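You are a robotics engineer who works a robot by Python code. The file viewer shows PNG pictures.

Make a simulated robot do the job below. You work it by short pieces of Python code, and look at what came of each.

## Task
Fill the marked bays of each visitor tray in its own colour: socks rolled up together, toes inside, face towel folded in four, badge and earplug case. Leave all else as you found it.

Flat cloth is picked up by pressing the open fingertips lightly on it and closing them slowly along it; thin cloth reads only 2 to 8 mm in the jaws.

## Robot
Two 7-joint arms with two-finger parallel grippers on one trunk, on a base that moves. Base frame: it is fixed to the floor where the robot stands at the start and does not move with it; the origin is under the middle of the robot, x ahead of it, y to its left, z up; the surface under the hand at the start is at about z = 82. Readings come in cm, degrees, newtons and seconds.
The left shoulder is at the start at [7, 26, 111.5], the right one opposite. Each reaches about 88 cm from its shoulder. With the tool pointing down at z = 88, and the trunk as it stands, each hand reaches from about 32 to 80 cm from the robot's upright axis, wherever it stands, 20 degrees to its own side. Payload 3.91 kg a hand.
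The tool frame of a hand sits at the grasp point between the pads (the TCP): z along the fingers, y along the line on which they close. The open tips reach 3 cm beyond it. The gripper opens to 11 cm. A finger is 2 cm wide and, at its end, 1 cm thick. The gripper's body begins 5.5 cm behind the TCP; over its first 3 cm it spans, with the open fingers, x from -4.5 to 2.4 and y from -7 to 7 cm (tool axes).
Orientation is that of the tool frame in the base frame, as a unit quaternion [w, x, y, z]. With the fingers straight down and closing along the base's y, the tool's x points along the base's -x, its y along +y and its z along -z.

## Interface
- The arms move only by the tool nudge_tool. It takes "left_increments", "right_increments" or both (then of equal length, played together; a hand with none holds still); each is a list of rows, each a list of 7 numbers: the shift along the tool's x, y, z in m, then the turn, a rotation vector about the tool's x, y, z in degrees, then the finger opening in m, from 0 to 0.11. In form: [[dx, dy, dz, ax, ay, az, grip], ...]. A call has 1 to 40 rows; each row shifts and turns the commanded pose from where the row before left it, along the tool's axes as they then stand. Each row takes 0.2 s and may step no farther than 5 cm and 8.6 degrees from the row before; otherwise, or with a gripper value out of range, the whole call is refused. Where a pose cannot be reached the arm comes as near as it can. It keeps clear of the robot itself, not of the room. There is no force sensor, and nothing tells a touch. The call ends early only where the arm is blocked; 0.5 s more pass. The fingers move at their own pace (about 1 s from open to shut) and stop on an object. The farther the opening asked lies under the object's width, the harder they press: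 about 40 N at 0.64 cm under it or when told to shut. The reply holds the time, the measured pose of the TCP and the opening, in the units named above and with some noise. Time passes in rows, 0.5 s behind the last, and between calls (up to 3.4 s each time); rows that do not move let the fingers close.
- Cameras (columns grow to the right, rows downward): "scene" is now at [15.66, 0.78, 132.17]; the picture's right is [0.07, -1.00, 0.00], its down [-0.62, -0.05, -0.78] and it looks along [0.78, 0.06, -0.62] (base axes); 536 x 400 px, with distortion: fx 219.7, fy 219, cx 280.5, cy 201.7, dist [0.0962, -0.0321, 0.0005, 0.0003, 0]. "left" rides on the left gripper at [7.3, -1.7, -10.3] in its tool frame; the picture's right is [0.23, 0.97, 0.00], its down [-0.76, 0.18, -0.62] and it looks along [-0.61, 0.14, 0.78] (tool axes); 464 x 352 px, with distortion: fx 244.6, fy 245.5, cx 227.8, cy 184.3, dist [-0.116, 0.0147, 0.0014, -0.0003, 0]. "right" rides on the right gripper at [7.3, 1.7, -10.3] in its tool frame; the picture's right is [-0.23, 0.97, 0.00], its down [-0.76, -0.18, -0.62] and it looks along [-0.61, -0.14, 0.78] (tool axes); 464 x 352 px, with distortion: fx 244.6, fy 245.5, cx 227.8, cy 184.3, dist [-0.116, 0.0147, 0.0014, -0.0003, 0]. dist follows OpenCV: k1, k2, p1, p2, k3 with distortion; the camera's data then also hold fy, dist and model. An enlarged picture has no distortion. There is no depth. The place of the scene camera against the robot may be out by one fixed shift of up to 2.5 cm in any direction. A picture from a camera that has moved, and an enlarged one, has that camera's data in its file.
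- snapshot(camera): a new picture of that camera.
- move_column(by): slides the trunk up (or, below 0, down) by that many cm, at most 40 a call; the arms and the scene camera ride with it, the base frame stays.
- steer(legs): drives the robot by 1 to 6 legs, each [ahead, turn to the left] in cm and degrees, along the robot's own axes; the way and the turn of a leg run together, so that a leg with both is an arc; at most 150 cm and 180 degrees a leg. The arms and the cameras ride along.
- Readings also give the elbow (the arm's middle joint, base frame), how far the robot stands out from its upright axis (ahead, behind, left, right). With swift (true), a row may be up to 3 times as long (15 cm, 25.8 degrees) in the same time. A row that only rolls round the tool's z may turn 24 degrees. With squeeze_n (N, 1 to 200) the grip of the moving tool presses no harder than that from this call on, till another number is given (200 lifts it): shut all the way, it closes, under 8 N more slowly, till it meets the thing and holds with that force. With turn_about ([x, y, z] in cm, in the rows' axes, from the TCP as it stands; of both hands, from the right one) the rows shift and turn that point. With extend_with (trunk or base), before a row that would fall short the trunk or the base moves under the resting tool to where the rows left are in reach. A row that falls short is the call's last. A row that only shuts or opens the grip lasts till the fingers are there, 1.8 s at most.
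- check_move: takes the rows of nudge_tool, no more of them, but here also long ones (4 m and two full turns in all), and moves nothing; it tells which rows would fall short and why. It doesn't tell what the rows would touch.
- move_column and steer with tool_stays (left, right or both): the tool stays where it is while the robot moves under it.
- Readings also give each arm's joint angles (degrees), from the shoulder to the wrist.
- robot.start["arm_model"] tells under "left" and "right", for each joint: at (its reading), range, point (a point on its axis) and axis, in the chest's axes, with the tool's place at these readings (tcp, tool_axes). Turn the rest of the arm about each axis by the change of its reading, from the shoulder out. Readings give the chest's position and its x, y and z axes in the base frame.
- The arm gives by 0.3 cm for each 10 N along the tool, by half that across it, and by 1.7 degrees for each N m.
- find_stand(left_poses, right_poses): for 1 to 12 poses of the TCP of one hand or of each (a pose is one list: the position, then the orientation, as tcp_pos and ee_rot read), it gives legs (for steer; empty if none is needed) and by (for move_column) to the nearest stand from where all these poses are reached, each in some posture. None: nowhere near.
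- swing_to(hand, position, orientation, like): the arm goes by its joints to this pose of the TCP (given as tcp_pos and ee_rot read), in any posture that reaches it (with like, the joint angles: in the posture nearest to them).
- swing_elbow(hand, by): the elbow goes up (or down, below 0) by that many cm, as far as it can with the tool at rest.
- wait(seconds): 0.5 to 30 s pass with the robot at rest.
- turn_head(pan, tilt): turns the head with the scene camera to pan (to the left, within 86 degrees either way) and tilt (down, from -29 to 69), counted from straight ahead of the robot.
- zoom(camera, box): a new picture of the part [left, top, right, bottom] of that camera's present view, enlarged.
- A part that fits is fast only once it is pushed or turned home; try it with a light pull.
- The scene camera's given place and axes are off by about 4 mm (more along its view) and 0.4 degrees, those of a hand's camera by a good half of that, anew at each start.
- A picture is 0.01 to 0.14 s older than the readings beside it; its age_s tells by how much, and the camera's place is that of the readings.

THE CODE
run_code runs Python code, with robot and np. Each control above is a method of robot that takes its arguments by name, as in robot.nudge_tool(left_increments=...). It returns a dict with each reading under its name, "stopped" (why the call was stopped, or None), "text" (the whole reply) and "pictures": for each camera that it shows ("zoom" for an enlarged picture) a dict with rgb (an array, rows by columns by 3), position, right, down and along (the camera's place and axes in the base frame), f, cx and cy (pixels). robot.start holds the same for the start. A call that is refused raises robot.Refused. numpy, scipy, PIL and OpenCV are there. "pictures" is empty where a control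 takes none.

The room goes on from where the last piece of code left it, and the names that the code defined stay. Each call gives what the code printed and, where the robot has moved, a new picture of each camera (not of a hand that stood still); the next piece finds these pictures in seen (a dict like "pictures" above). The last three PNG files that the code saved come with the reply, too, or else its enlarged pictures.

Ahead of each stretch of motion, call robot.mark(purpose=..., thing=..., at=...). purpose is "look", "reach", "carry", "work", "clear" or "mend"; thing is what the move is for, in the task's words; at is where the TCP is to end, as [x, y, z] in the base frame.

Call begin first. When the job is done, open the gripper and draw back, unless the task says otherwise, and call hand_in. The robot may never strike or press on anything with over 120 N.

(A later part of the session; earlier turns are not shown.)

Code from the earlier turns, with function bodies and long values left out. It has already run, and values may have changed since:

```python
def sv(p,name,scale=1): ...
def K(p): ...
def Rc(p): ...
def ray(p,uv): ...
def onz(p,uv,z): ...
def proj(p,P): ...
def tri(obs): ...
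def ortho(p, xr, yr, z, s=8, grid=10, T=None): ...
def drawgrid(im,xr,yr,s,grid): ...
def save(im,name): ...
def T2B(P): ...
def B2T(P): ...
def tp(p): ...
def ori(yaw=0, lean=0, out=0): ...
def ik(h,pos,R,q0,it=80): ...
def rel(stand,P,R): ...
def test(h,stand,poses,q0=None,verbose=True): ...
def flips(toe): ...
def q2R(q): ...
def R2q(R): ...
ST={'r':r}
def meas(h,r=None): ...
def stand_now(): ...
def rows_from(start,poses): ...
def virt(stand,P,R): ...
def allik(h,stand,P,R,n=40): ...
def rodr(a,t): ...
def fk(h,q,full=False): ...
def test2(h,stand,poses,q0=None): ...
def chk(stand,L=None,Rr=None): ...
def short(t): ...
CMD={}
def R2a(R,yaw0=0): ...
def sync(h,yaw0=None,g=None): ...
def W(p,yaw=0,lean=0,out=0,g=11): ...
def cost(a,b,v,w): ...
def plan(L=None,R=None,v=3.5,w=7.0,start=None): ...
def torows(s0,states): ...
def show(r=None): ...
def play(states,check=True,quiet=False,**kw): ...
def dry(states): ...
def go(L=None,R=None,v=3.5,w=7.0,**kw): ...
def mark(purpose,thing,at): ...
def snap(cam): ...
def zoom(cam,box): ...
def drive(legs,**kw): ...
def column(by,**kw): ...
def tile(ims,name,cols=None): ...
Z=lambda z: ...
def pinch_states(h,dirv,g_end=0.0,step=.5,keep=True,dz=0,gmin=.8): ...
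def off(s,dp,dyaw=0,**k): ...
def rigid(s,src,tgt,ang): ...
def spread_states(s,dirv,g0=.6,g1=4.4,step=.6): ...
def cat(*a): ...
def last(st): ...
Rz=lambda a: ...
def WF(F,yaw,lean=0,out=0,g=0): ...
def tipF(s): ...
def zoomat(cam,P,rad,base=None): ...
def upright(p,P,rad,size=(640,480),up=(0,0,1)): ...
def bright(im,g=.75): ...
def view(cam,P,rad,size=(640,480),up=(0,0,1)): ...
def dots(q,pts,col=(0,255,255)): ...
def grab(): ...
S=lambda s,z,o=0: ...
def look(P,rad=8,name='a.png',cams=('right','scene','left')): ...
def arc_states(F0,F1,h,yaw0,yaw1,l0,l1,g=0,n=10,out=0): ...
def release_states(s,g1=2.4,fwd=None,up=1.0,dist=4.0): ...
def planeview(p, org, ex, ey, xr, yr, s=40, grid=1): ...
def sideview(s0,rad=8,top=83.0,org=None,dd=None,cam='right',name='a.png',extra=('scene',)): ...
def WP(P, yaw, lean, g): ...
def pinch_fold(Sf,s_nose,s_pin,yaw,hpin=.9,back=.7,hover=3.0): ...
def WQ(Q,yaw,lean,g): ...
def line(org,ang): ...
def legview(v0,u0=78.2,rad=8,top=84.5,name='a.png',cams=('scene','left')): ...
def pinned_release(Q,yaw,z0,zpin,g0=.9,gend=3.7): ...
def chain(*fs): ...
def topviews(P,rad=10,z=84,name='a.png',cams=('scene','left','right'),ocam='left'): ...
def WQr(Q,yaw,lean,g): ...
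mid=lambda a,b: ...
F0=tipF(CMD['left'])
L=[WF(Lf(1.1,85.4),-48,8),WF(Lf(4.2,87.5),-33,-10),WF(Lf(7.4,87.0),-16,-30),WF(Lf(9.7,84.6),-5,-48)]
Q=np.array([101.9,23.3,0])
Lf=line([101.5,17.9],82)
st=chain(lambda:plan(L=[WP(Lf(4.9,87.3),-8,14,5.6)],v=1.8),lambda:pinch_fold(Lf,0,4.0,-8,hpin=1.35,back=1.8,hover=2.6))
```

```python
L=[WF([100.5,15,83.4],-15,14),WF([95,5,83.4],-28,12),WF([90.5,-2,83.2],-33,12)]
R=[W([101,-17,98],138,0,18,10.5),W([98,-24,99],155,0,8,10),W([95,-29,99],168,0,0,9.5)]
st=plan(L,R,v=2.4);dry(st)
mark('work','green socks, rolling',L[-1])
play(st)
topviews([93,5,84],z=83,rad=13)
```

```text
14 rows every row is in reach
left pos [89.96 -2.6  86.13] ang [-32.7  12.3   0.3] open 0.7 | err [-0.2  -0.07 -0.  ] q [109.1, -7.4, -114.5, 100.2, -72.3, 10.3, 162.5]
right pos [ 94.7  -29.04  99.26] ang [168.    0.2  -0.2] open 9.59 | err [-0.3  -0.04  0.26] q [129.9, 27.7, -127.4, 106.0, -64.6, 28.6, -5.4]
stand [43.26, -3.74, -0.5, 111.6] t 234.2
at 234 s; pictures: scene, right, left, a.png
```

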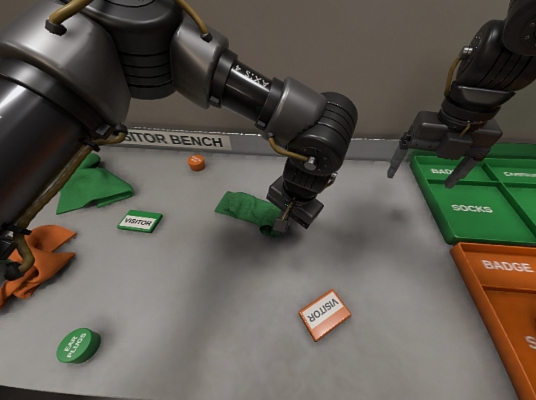

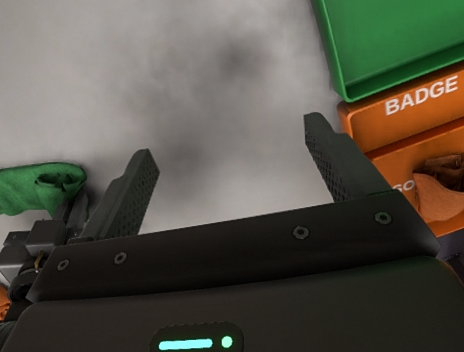

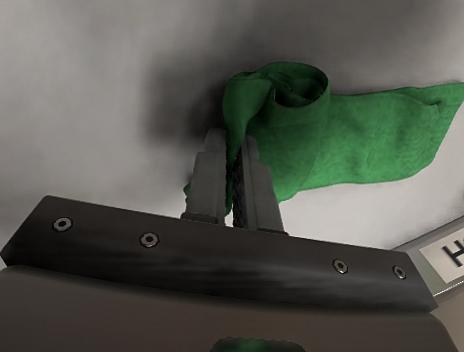

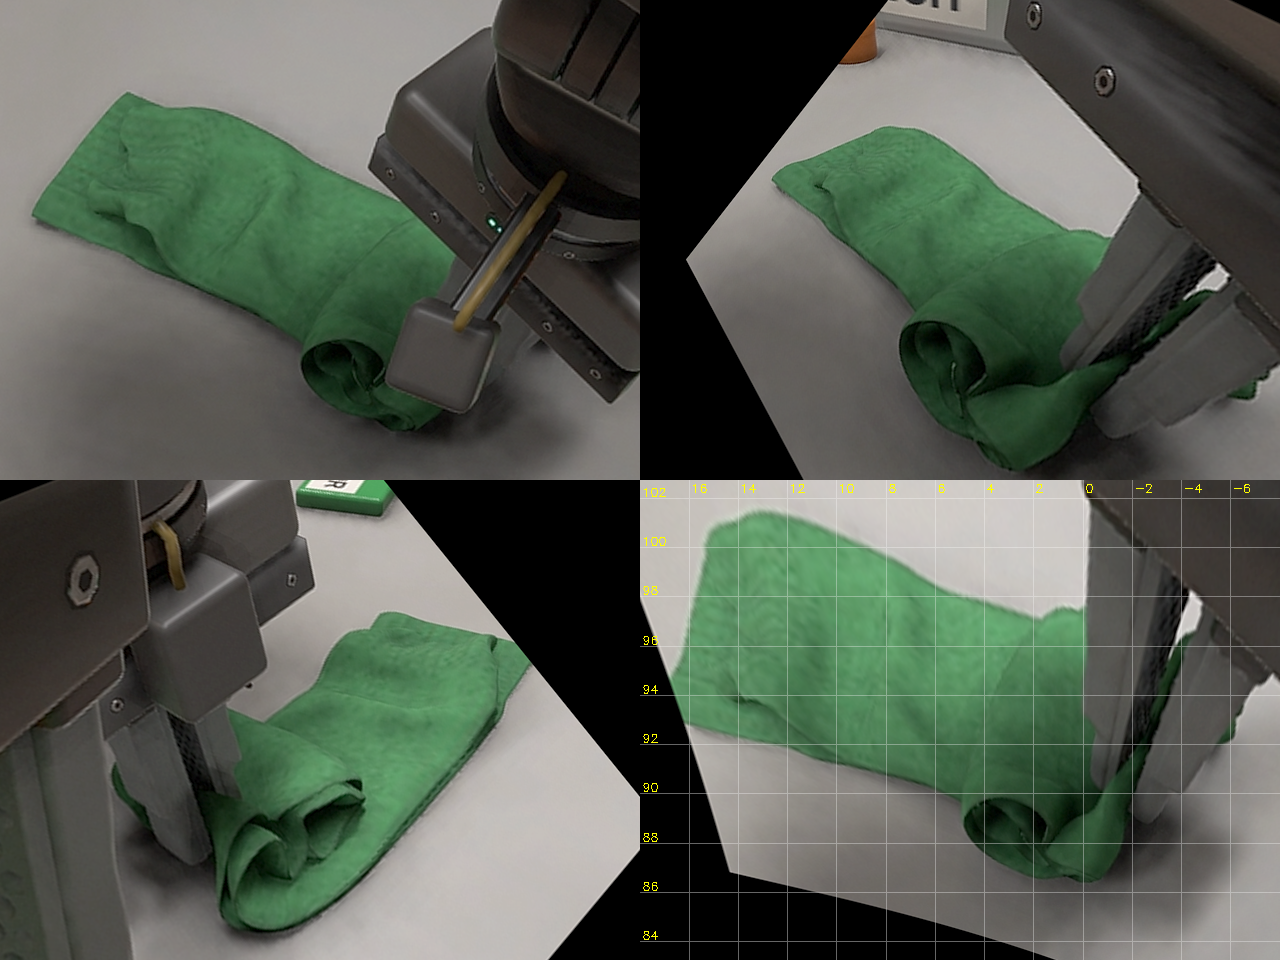

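```python
Lf=line([90.5,-2],71)
L=[WF(Lf(1.2,85.6),-31,5),WF(Lf(4.6,88.0),-26,-13),WF(Lf(8.6,87.5),-20,-32),WF(Lf(11.6,84.8),-16,-50)]
st=plan(L=L,v=1.4,w=7.5);dry(st)
mark('work','green socks, rolling',L[-1])
play(st)
topviews([94,8,84],z=84,rad=11)
```

```text
15 rows every row is in reach
left pos [94.95 11.22 86.76] ang [-16.  -49.6  -0. ] open 0.64 | err [0.04 0.05 0.03] q [89.6, 42.6, -103.0, 95.8, -41.7, 35.8, 138.9]
right pos [ 94.7  -29.03  99.26] ang [168.    0.1  -0. ] open 9.59 | err [-0.3  -0.03  0.26] q [129.8, 27.7, -127.4, 106.0, -64.5, 28.5, -5.3]
stand [43.31, -3.78, -0.5, 111.58] t 237.7
at 238 s; pictures: scene, left, a.png
```

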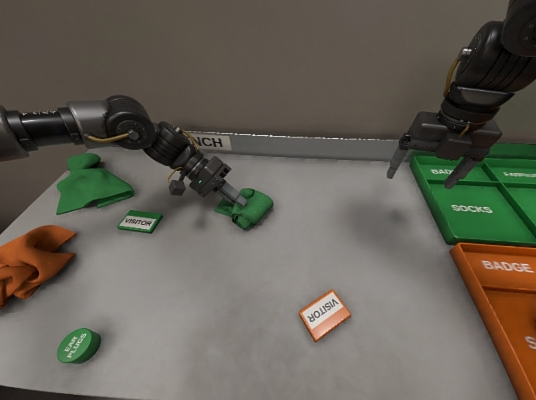

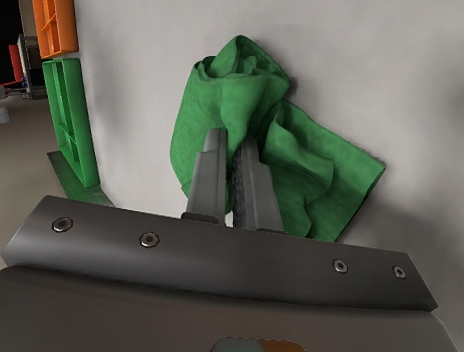

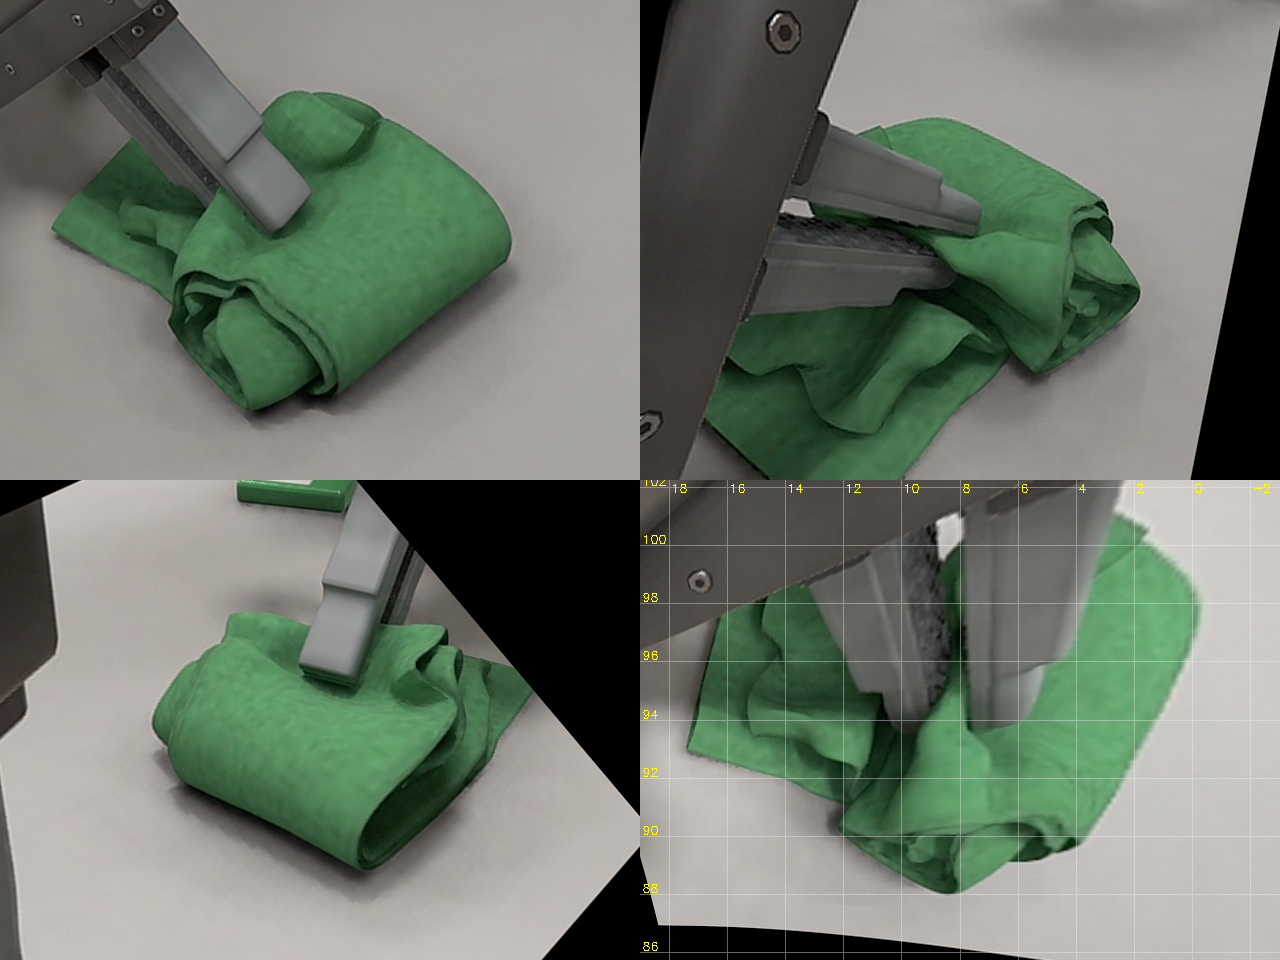

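```python
Q=Lf(14.0,0)
st=chain(lambda:plan(L=[WF(Lf(13.2,85.5),-16,-50),WF(Lf(14.4,85.1),-16,-50)],v=.8),lambda:pinned_release(Q,-16,85.5,84.4,g0=.8,gend=4.7),lambda:plan(L=[WQ(Q-(Lf(1,0)-Lf(0,0))+Z(88.3),-18,8,5.2)],v=1.2))
mark('work','green socks, rolling',st['left'][-1])
play(st)
topviews([94.5,10,84],z=84,rad=11)
```

```text
left pos [95.36 12.42 91.49] ang [-18.1   8.2   0.1] open 5.12 | err [-0.04  0.08 -0.14] q [114.9, 15.7, -116.9, 103.7, -73.1, 15.3, 156.6]
right pos [ 94.71 -29.06  99.24] ang [168.    0.1  -0. ] open 9.59 | err [-0.29 -0.06  0.24] q [130.0, 27.7, -127.4, 105.9, -64.6, 28.7, -5.4]
stand [43.23, -3.83, -0.5, 111.53] t 242.2
at 242 s; pictures: scene, left, a.png
```

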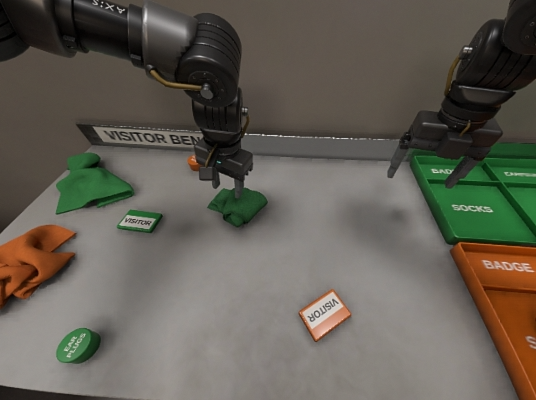

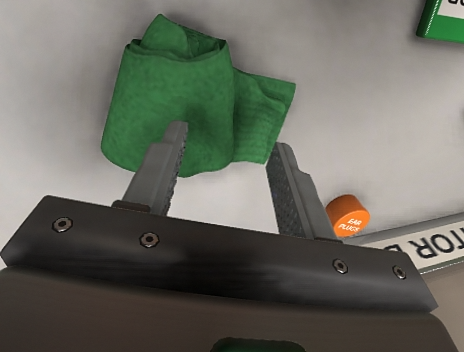

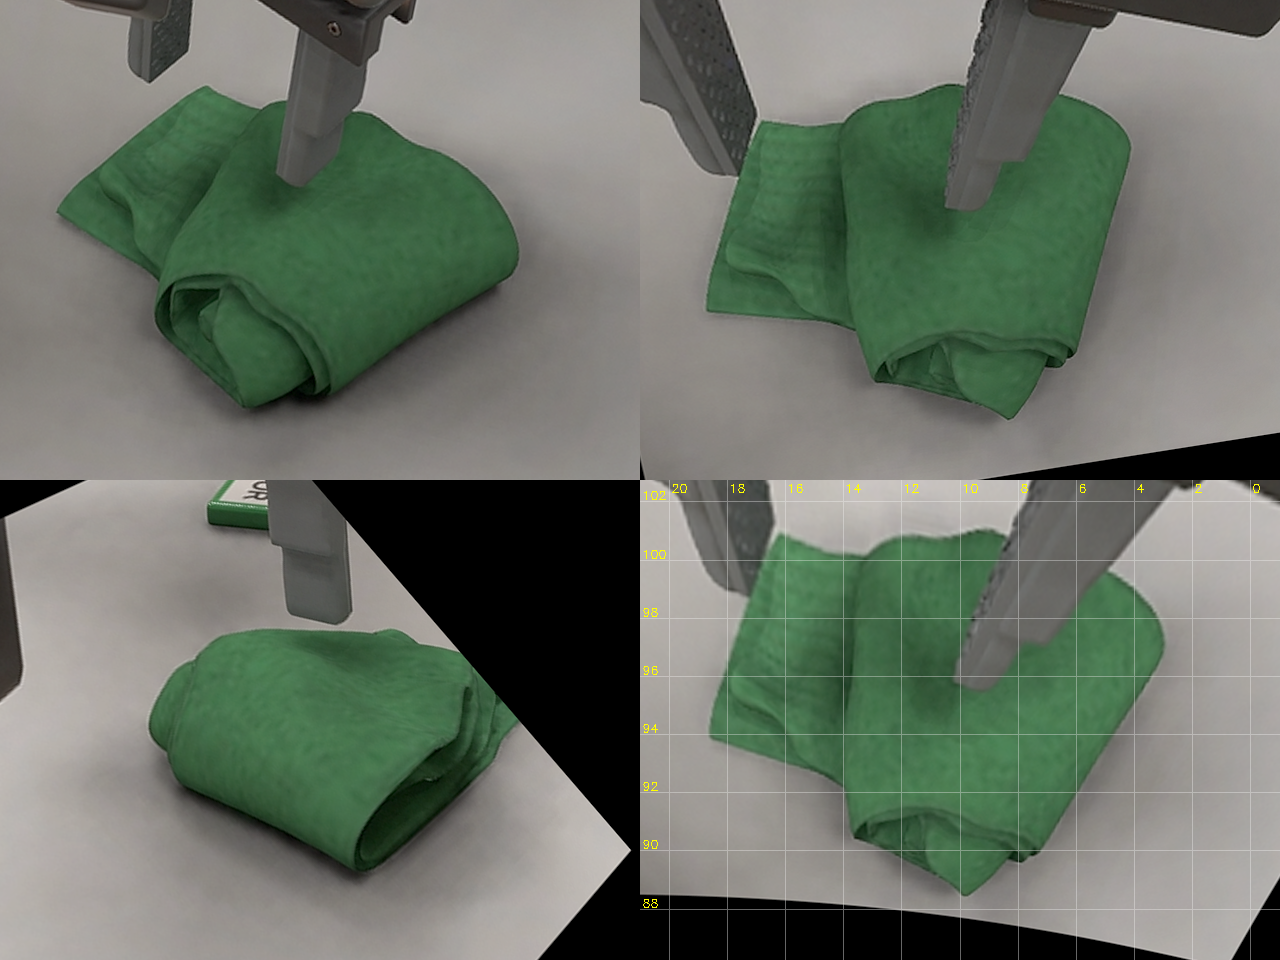

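```python
Lf=line([94.5,9.2],72)
gR=WF(Lf(0.1,83.05),162,-7,0,10.8)
L=[W([95,24,97],-15,g=5),W([90,34,100],-10,g=5),W([89,36,100],-10,g=5)]
R=[W([95,-10,97],165,-2,0,10.8),off(gR,Z(6.5)),gR]
st=plan(L,R,v=[3.5,3.5,1.6]);dry(st)
for yw in (180,225,250,270):
    dd=Rz(yw-90)@np.array([1,0,0.]);c=np.array([99,-50.3,0])
    Rp=[off(gR,[0,-4,8]),WF([96,-15,95],175,3),WF(c+dd*10+Z(94),(yw+180)/2,12),WF(c+dd*2.5+Z(89.5),yw,24),WF(c-dd*1.5+Z(86.5),yw,36),WF(c-dd*2.5+Z(84.9),yw,43)]
    s2=plan(R=Rp,start={'right':gR});print(yw,end=' ');dry({'right':np.vstack([st['right'],s2['right']])})
```

```text
18 rows every row is in reach
180 41 rows right hand would fall short: row 6, 7, 8, 9, 10, 11, 12 (row 6: the arm would meet the other arm; short by 5.4 cm and 1.0 degrees; another posture of the arm reaches the last pose)
225 44 rows right hand would fall short: row 6, 7, 8, 9, 10, 11, 12 (row 6: the arm would meet the other arm; short by 5.4 cm and 1.0 degrees; another posture of the arm reaches the last pose)
250 48 rows right hand would fall short: row 6, 7, 8, 9, 10, 11, 12 (row 6: the arm would meet the other arm; short by 5.4 cm and 1.0 degrees; another posture of the arm reaches the last pose)
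270 51 rows right hand would fall short: row 6, 7, 8, 9, 10, 11, 12 (row 6: the arm would meet the other arm; short by 5.4 cm and 1.0 degrees; another posture of the arm reaches the last pose)
at 242 s; pictures: scene
```

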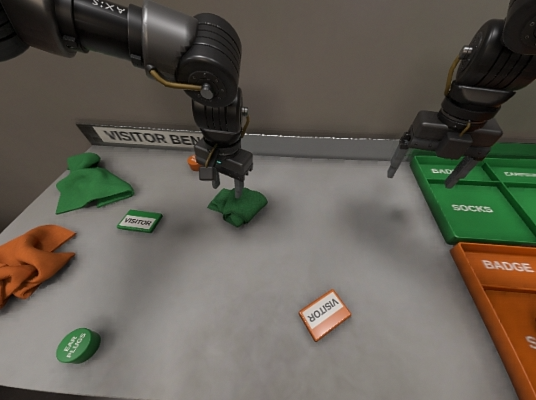

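```python
mark('reach','green sock roll',gR)
play(st)
topviews([94.5,10,84],z=84,cams=('scene','right'),ocam='right')
```

```text
left pos [ 88.83  35.97 100.03] ang [-9.9  0.   0.1] open 5.03 | err [-0.17 -0.03  0.03] q [138.6, 51.2, -131.8, 114.3, -77.4, 25.1, 135.6]
right pos [94.15  8.97 86.32] ang [162.   -6.7  -0.1] open 10.79 | err [-0.27  0.02  0.29] q [107.2, -19.1, -117.7, 72.2, -55.5, 22.7, 23.6]
stand [43.22, -3.82, -0.5, 111.6] t 246.3
at 246 s; pictures: scene, right, left, a.png
```

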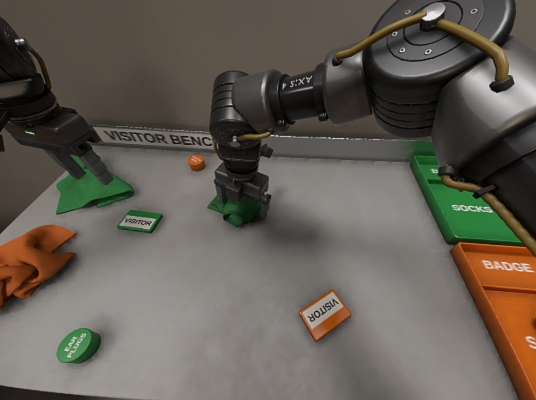

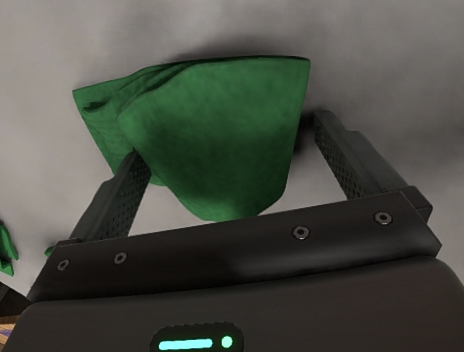

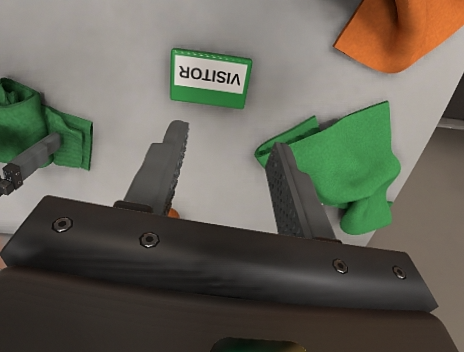

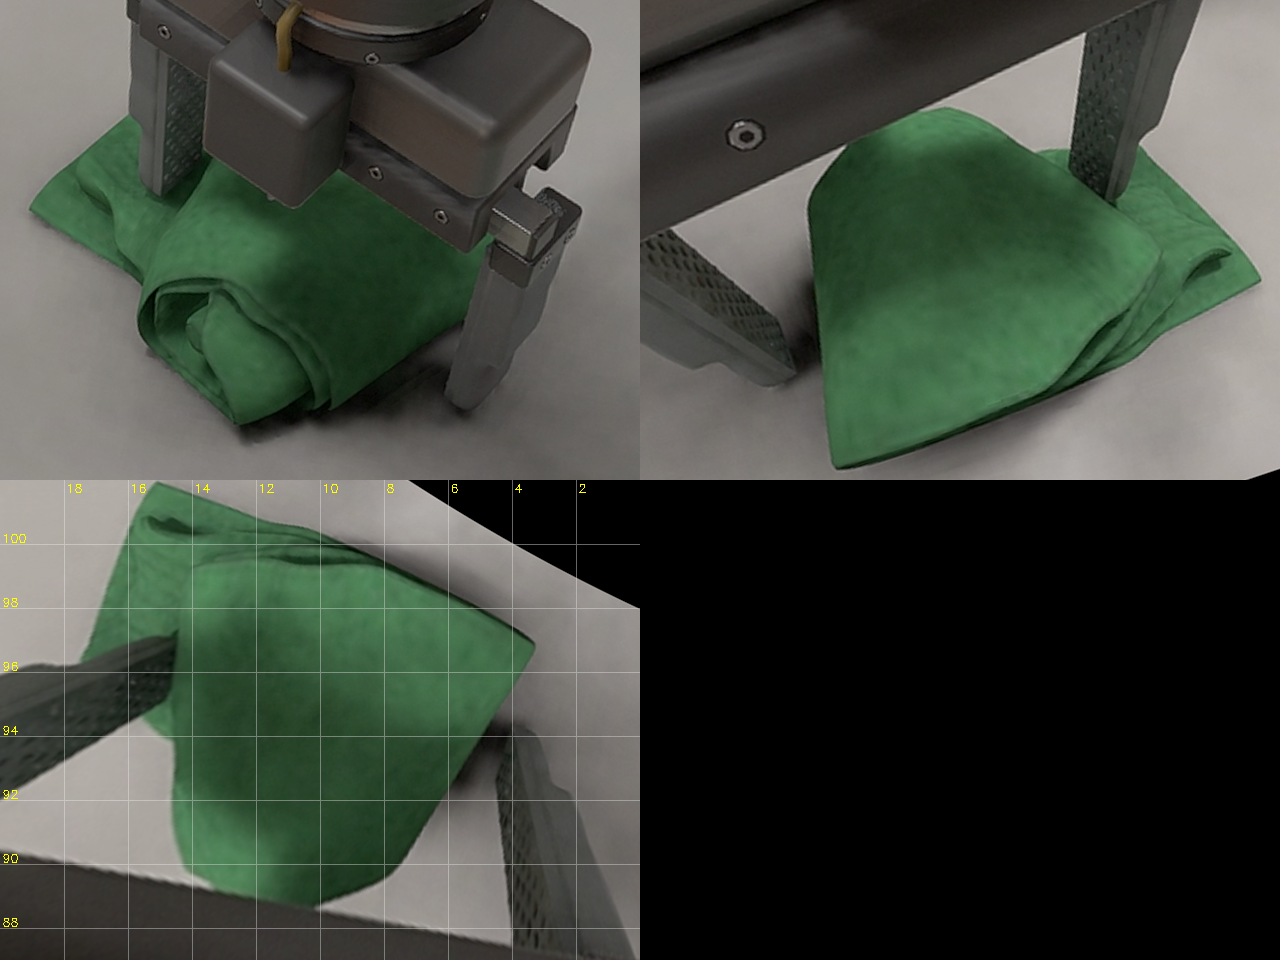

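```python
seq=[]
for g in np.linspace(10.8,3.2,10)[1:]:
    t=(10.8-g)/7.6
    seq.append(WF(Lf(0.1+1.5*t,82.95-.2*t),162,-7-5*t,0,g))
seq+=[seq[-1]]
mark('reach','green sock roll',seq[-1])
play({'right':np.array(seq)},squeeze_n=12)
mark('carry','green sock roll',off(CMD['right'],Z(8)))
go(R=[off(CMD['right'],[0,-3,8.5],2,lean=0)],v=2)
topviews([94.5,8,88],z=88,cams=('scene','right','left'),ocam='right')
```

```text
left pos [ 88.82  35.96 100.04] ang [-9.9  0.   0.1] open 5.03 | err [-0.18 -0.04  0.04] q [138.6, 51.2, -131.8, 114.3, -77.4, 25.1, 135.6]
right pos [94.66  9.98 85.98] ang [162.1 -12.2  -0.1] open 7.5 | err [-0.14 -0.15  0.3 ] q [105.6, -16.8, -116.0, 74.3, -52.0, 17.8, 24.2]
stand [43.2, -3.82, -0.5, 111.59] t 248.8
left pos [ 88.84  35.99 100.02] ang [-9.9  0.   0.1] open 5.03 | err [-0.16 -0.01  0.02] q [138.6, 51.2, -131.8, 114.3, -77.4, 25.1, 135.6]
right pos [94.56  7.24 94.48] ang [163.9  -0.1  -0.1] open 4.28 | err [-0.25  0.11  0.3 ] q [117.0, -21.3, -117.5, 67.4, -63.5, 37.1, 16.9]
stand [43.21, -3.78, -0.5, 111.6] t 251.0
at 251 s; pictures: scene, right, a.png
```

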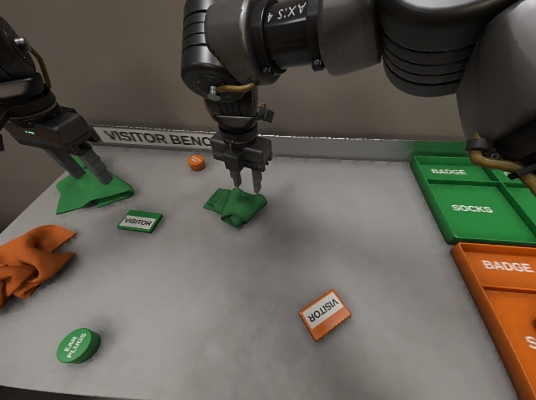

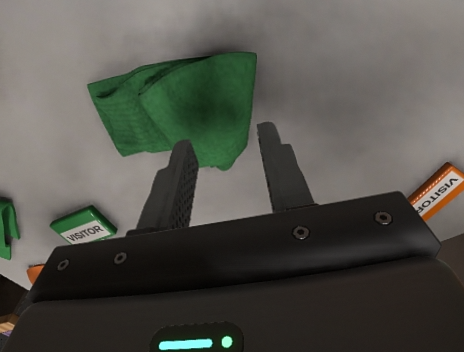

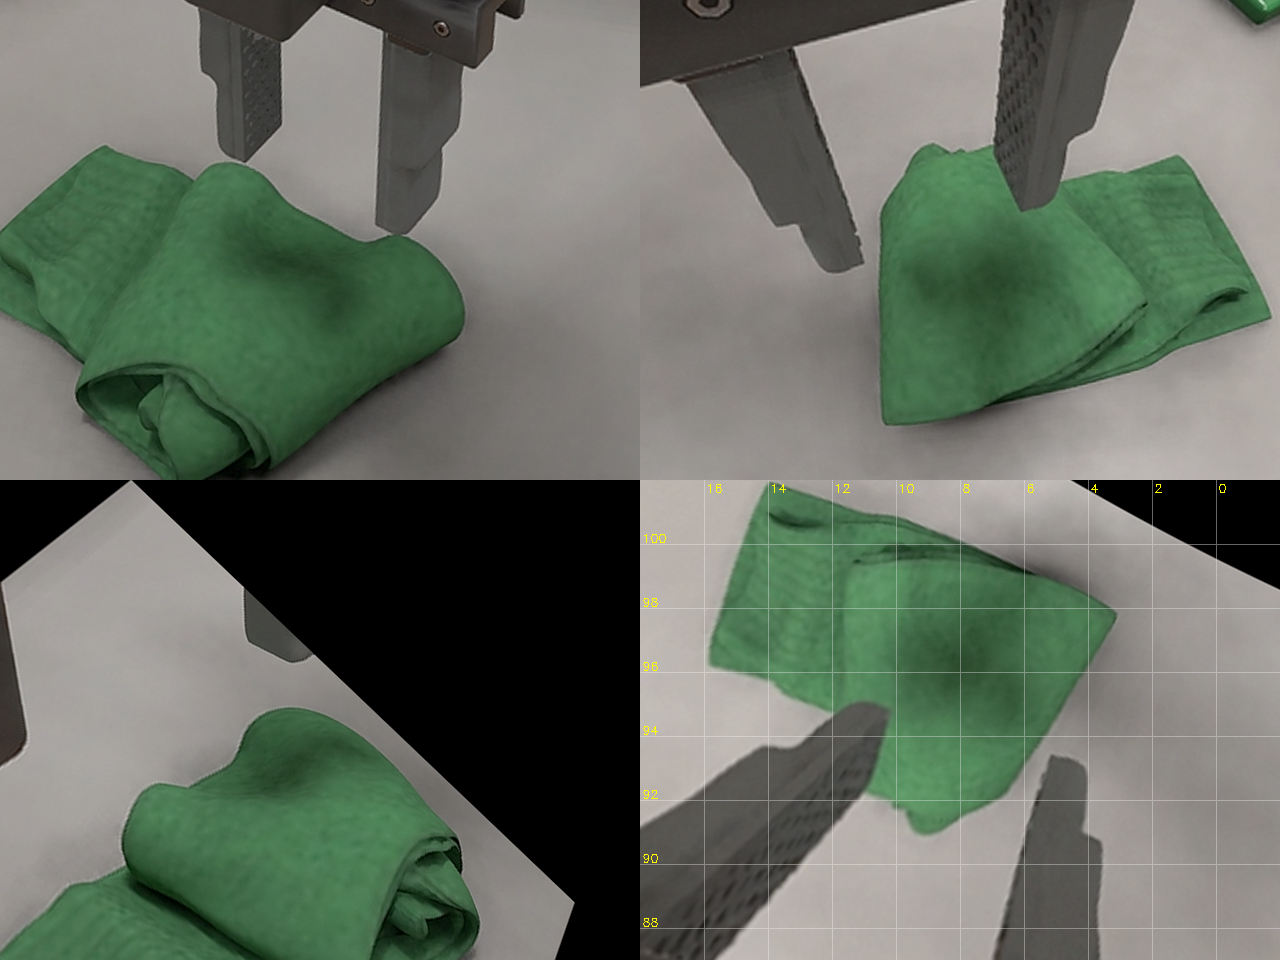

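```python
A12=grab()
tile([bright(ortho(A12['right'],(84,106),(-2,24),84,s=24,grid=2)),bright(ortho(A12['left'],(84,106),(-2,24),84,s=24,grid=2)),view('scene',[95,11,84],11)['rgb'],view('scene',[69,-52,84],11)['rgb'] if False else view('left',[95,11,84],11)['rgb']],'a.png',2)
```

```text
at 251 s; pictures: a.png
```

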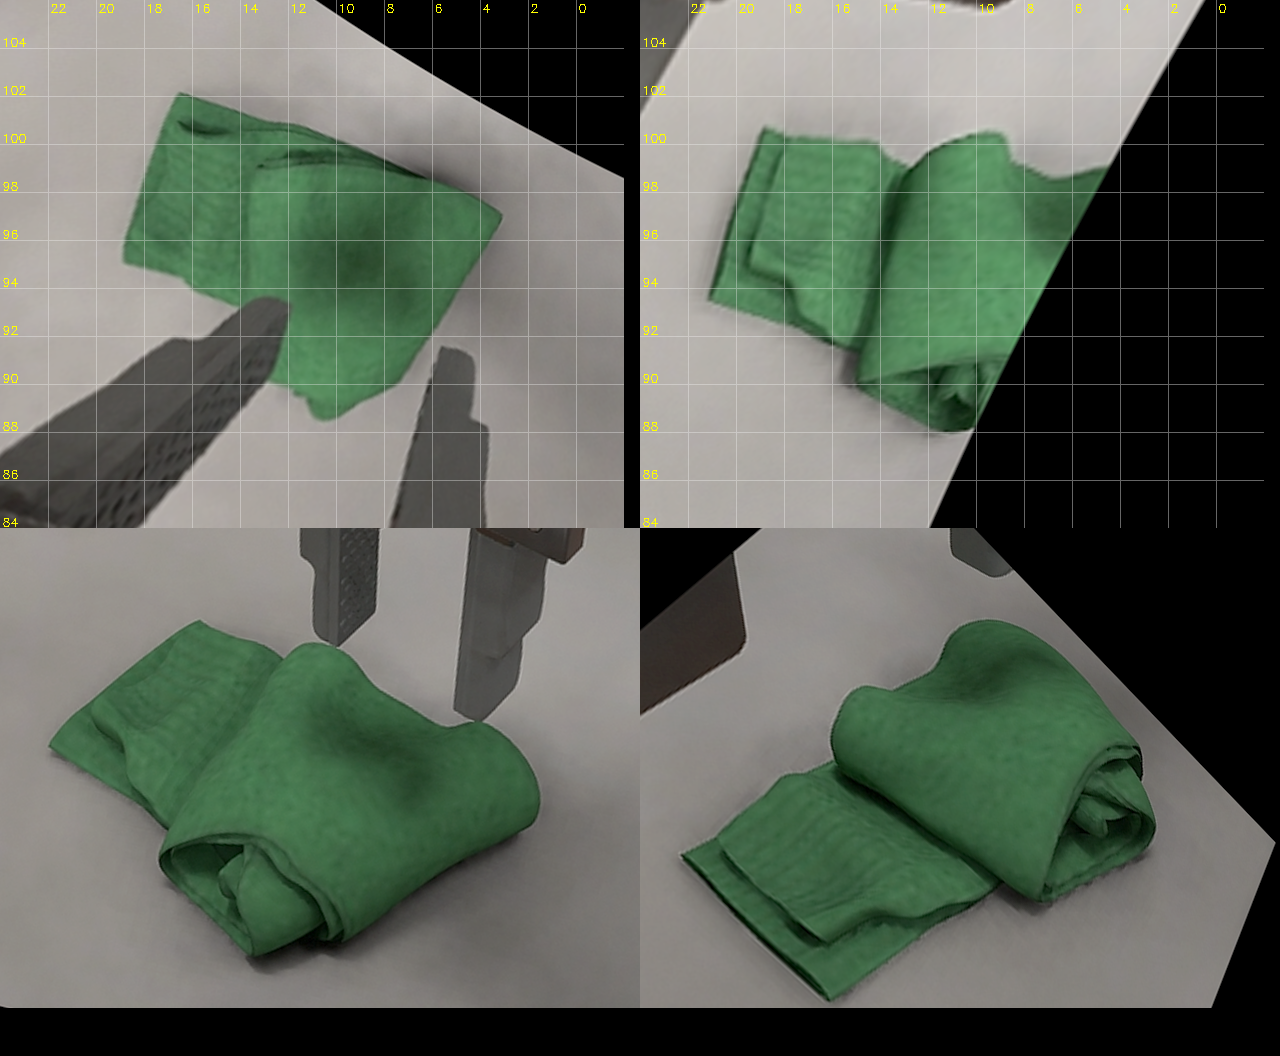

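```python
Lf=line([94.4,9.5],72)
gR=WF(Lf(0.0,83.0),162,-7,0,10.8)
st=plan(R=[off(gR,Z(6)),gR],v=[2,1.5])
mark('mend','green sock roll',gR)
seq=[]
for g in np.linspace(10.8,2.5,11)[1:]:
    t=(10.8-g)/8.3
    seq.append(WF(Lf(1.5*t,82.95-.2*t),162,-7-5*t,0,g))
seq+=[seq[-1]]
play(cat(st,{'right':np.array(seq)}),squeeze_n=200)
assert ST['r']['right_opening']<3.2
mark('carry','green sock roll',off(CMD['right'],Z(8)))
go(R=[off(CMD['right'],[0,-3,9],2,lean=0)],v=2)
topviews([94.5,8,88],z=88,cams=('scene','right','left'),ocam='right')
```

```text
left pos [ 88.82  35.97 100.03] ang [-9.9  0.   0.1] open 5.03 | err [-0.18 -0.03  0.03] q [138.6, 51.2, -131.8, 114.3, -77.4, 25.1, 135.6]
right pos [94.48 10.35 86.07] ang [162.3 -11.8  -0.1] open 2.41 | err [-0.19  0.02  0.39] q [105.6, -17.5, -116.1, 73.6, -52.4, 18.1, 24.2]
stand [43.19, -3.8, -0.5, 111.59] t 255.7
left pos [ 88.84  35.97 100.02] ang [-9.9  0.   0.1] open 5.03 | err [-0.16 -0.03  0.02] q [138.6, 51.2, -131.8, 114.3, -77.4, 25.1, 135.6]
right pos [94.63  7.45 94.75] ang [163.9   0.   -0. ] open 2.53 | err [-0.04  0.12  0.07] q [115.9, -22.1, -115.4, 64.2, -67.5, 36.6, 13.8]
stand [43.22, -3.8, -0.5, 111.61] t 258.4
at 259 s; pictures: scene, right, a.png
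```

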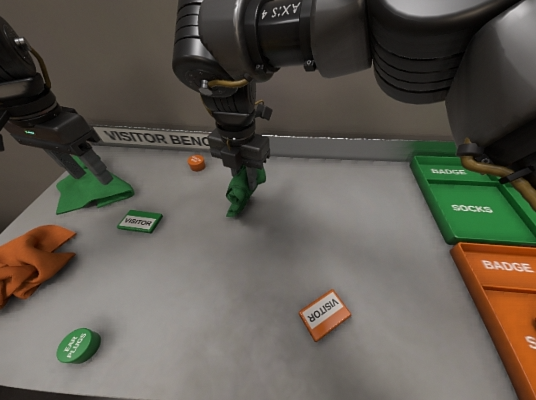

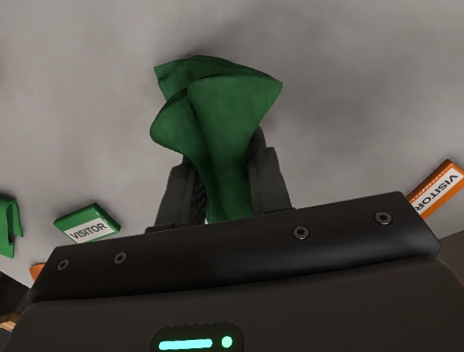

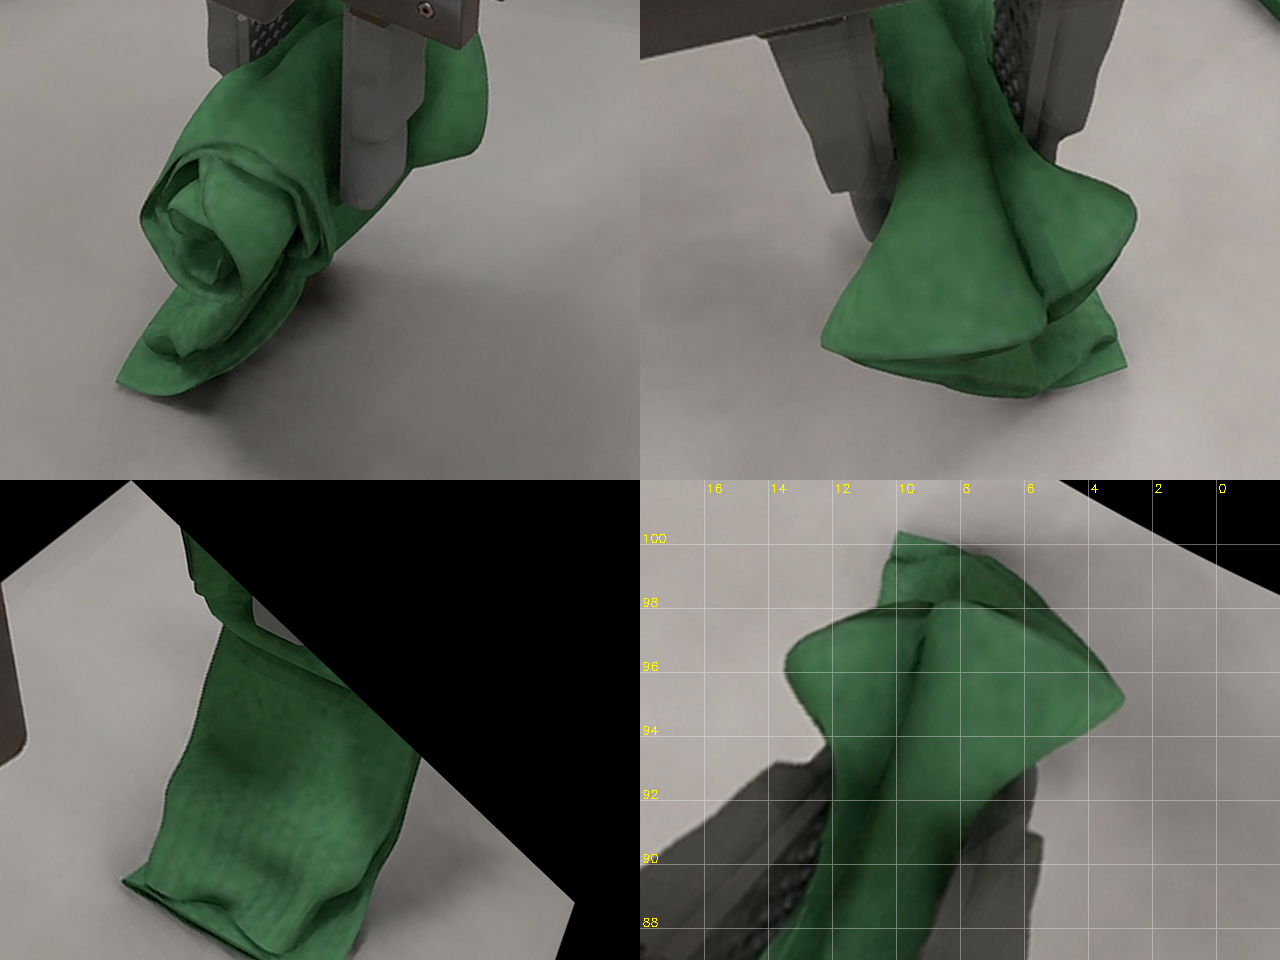

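```python
U=99.3
R=[WF([96,-10,97],170,2),WF([U,-36,97],178,8),WF([U,-46.5,93.5],180,16),WF([U,-51.5,89.5],180,28),WF([U,-54,86.5],180,39),WF([U,-54.2,85.1],180,46)]
for s in R: s[6]=2.2
st=plan(R=R,v=[3.3,3.6,2.6,1.8,1.3,.9]);dry(st)
mark('carry','green sock roll',R[-1])
play(st)
r=robot.turn_head(pan=-25,tilt=48);ST['r']=r
topviews([99,-51,84],z=84,cams=('scene','right'),ocam='right')
```

```text
28 rows every row is in reach
left pos [ 88.84  35.94 100.04] ang [-9.9  0.   0.1] open 5.03 | err [-0.16 -0.06  0.04] q [138.7, 51.2, -131.8, 114.3, -77.4, 25.1, 135.6]
right pos [ 99.03 -52.08  87.39] ang [179.8  45.6  -0.2] open 2.16 | err [-0.27 -0.04  0.21] q [110.2, 21.6, -147.8, 86.6, -80.8, -2.1, -32.8]
stand [43.22, -3.84, -0.5, 111.55] t 265.1
at 266 s; pictures: scene, right, a.png
```

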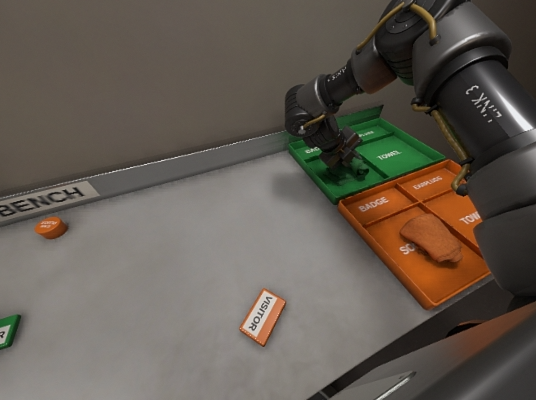

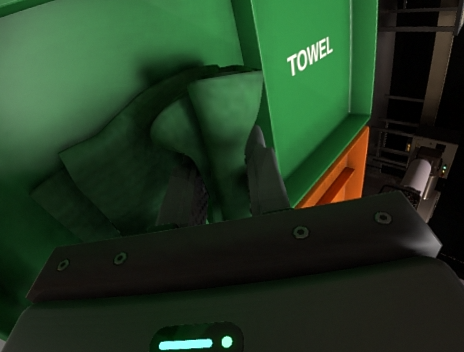

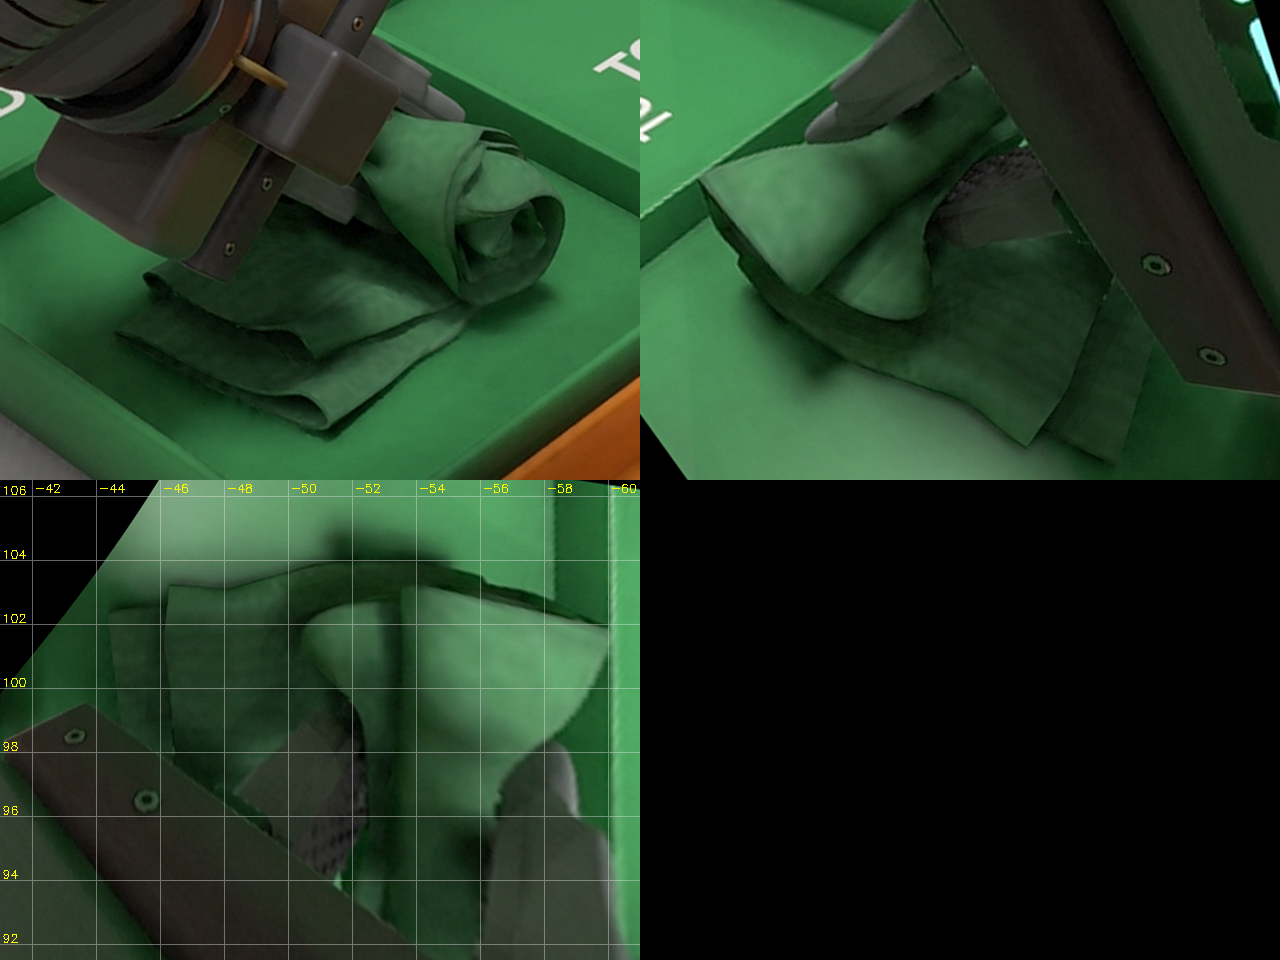

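```python
seq=[WQr([U,v,z],180,l,g) for g,l,v,z in [(2.9,40,-54.7,85.8),(3.7,33,-54.3,85.8),(4.5,26,-53.9,85.7),(5.4,19,-53.6,85.6),(6.3,12,-53.4,85.5),(7.2,5,-53.4,85.4),(7.6,0,-53.4,85.4)]]
st=chain(lambda:{'right':np.array(seq)},lambda:plan(R=[WQr([U,-54.5,89.5],180,-6,7.0)],v=1.4))
dry(st);mark('work','green sock roll',st['right'][-1])
play(st)
topviews([99,-51,84],z=84,cams=('scene','right'),ocam='right')
```

```text
13 rows every row is in reach
left pos [ 88.84  35.92 100.04] ang [-9.9  0.   0.1] open 5.03 | err [-0.16 -0.08  0.04] q [138.6, 51.2, -131.8, 114.3, -77.4, 25.1, 135.6]
right pos [ 98.92 -51.35  92.96] ang [179.9  -5.9  -0.1] open 7.02 | err [-0.38 -0.01  0.11] q [118.1, 47.3, -128.9, 77.5, -74.0, 27.2, -63.0]
stand [43.22, -3.85, -0.5, 111.61] t 269.8
at 270 s; pictures: scene, right, a.png
```

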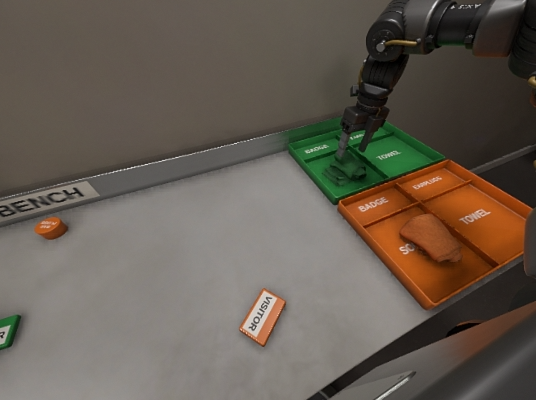

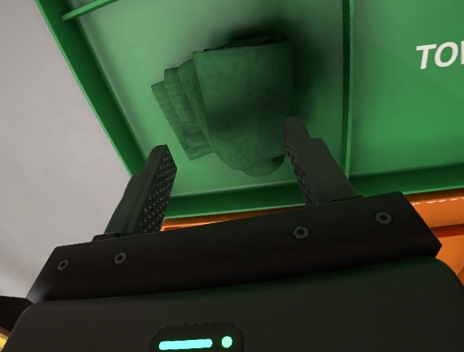

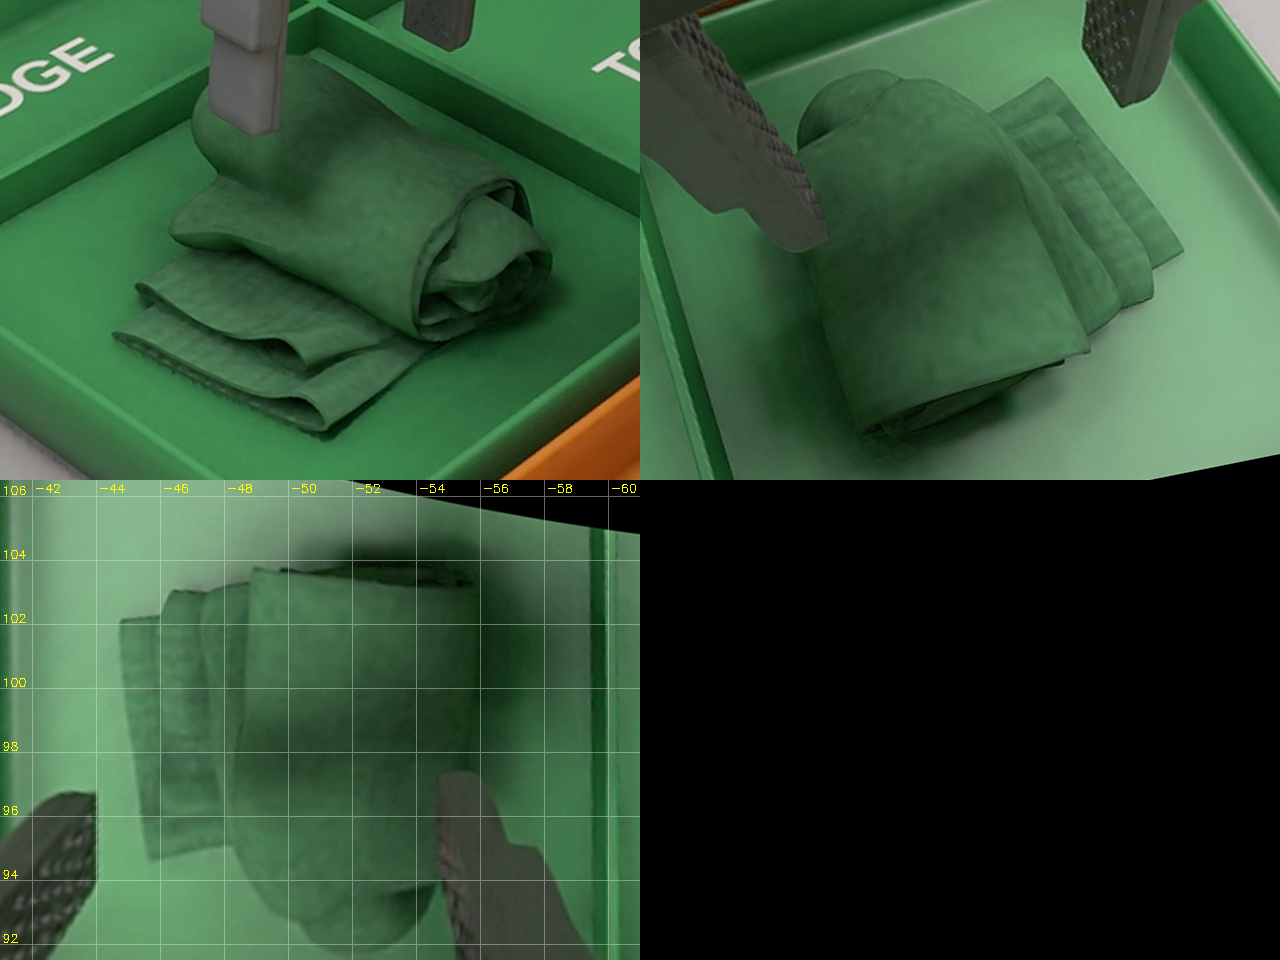

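```python
U=98.6
gR=WF([U,-51.8,83.3],180,-8,0,9.8)
s1=plan(R=[off(gR,Z(5)),gR],v=[2,1.5])
seq=[]
for g in np.linspace(9.8,2.8,10)[1:]:
    t=(9.8-g)/7.
    seq.append(WF([U,-51.8+1.6*t,83.25-.15*t],180,-8-5*t,0,g))
seq+=[seq[-1]]
st=chain(lambda:s1,lambda:{'right':np.array(seq)},lambda:plan(R=[WF([U,-51.3,84.8],180,10,0,2.8),WF([U,-52.6,85.8],180,32,0,2.8),WF([U,-53.2,85.4],180,47,0,2.8)],v=1.2))
dry(st);mark('work','green sock roll',st['right'][-1])
play(st)
topviews([99,-51,84],z=84,cams=('scene','right'),ocam='right')
```

```text
28 rows every row is in reach
left pos [ 88.84  35.95 100.04] ang [-9.9  0.   0.1] open 5.03 | err [-0.16 -0.05  0.04] q [138.7, 51.2, -131.8, 114.3, -77.4, 25.1, 135.6]
right pos [ 98.35 -51.11  87.5 ] ang [180.   46.6  -0.1] open 2.79 | err [-0.25 -0.1   0.05] q [109.7, 21.5, -145.6, 88.6, -83.9, -3.2, -30.5]
stand [43.21, -3.82, -0.5, 111.56] t 276.0
at 276 s; pictures: scene, right, a.png
```

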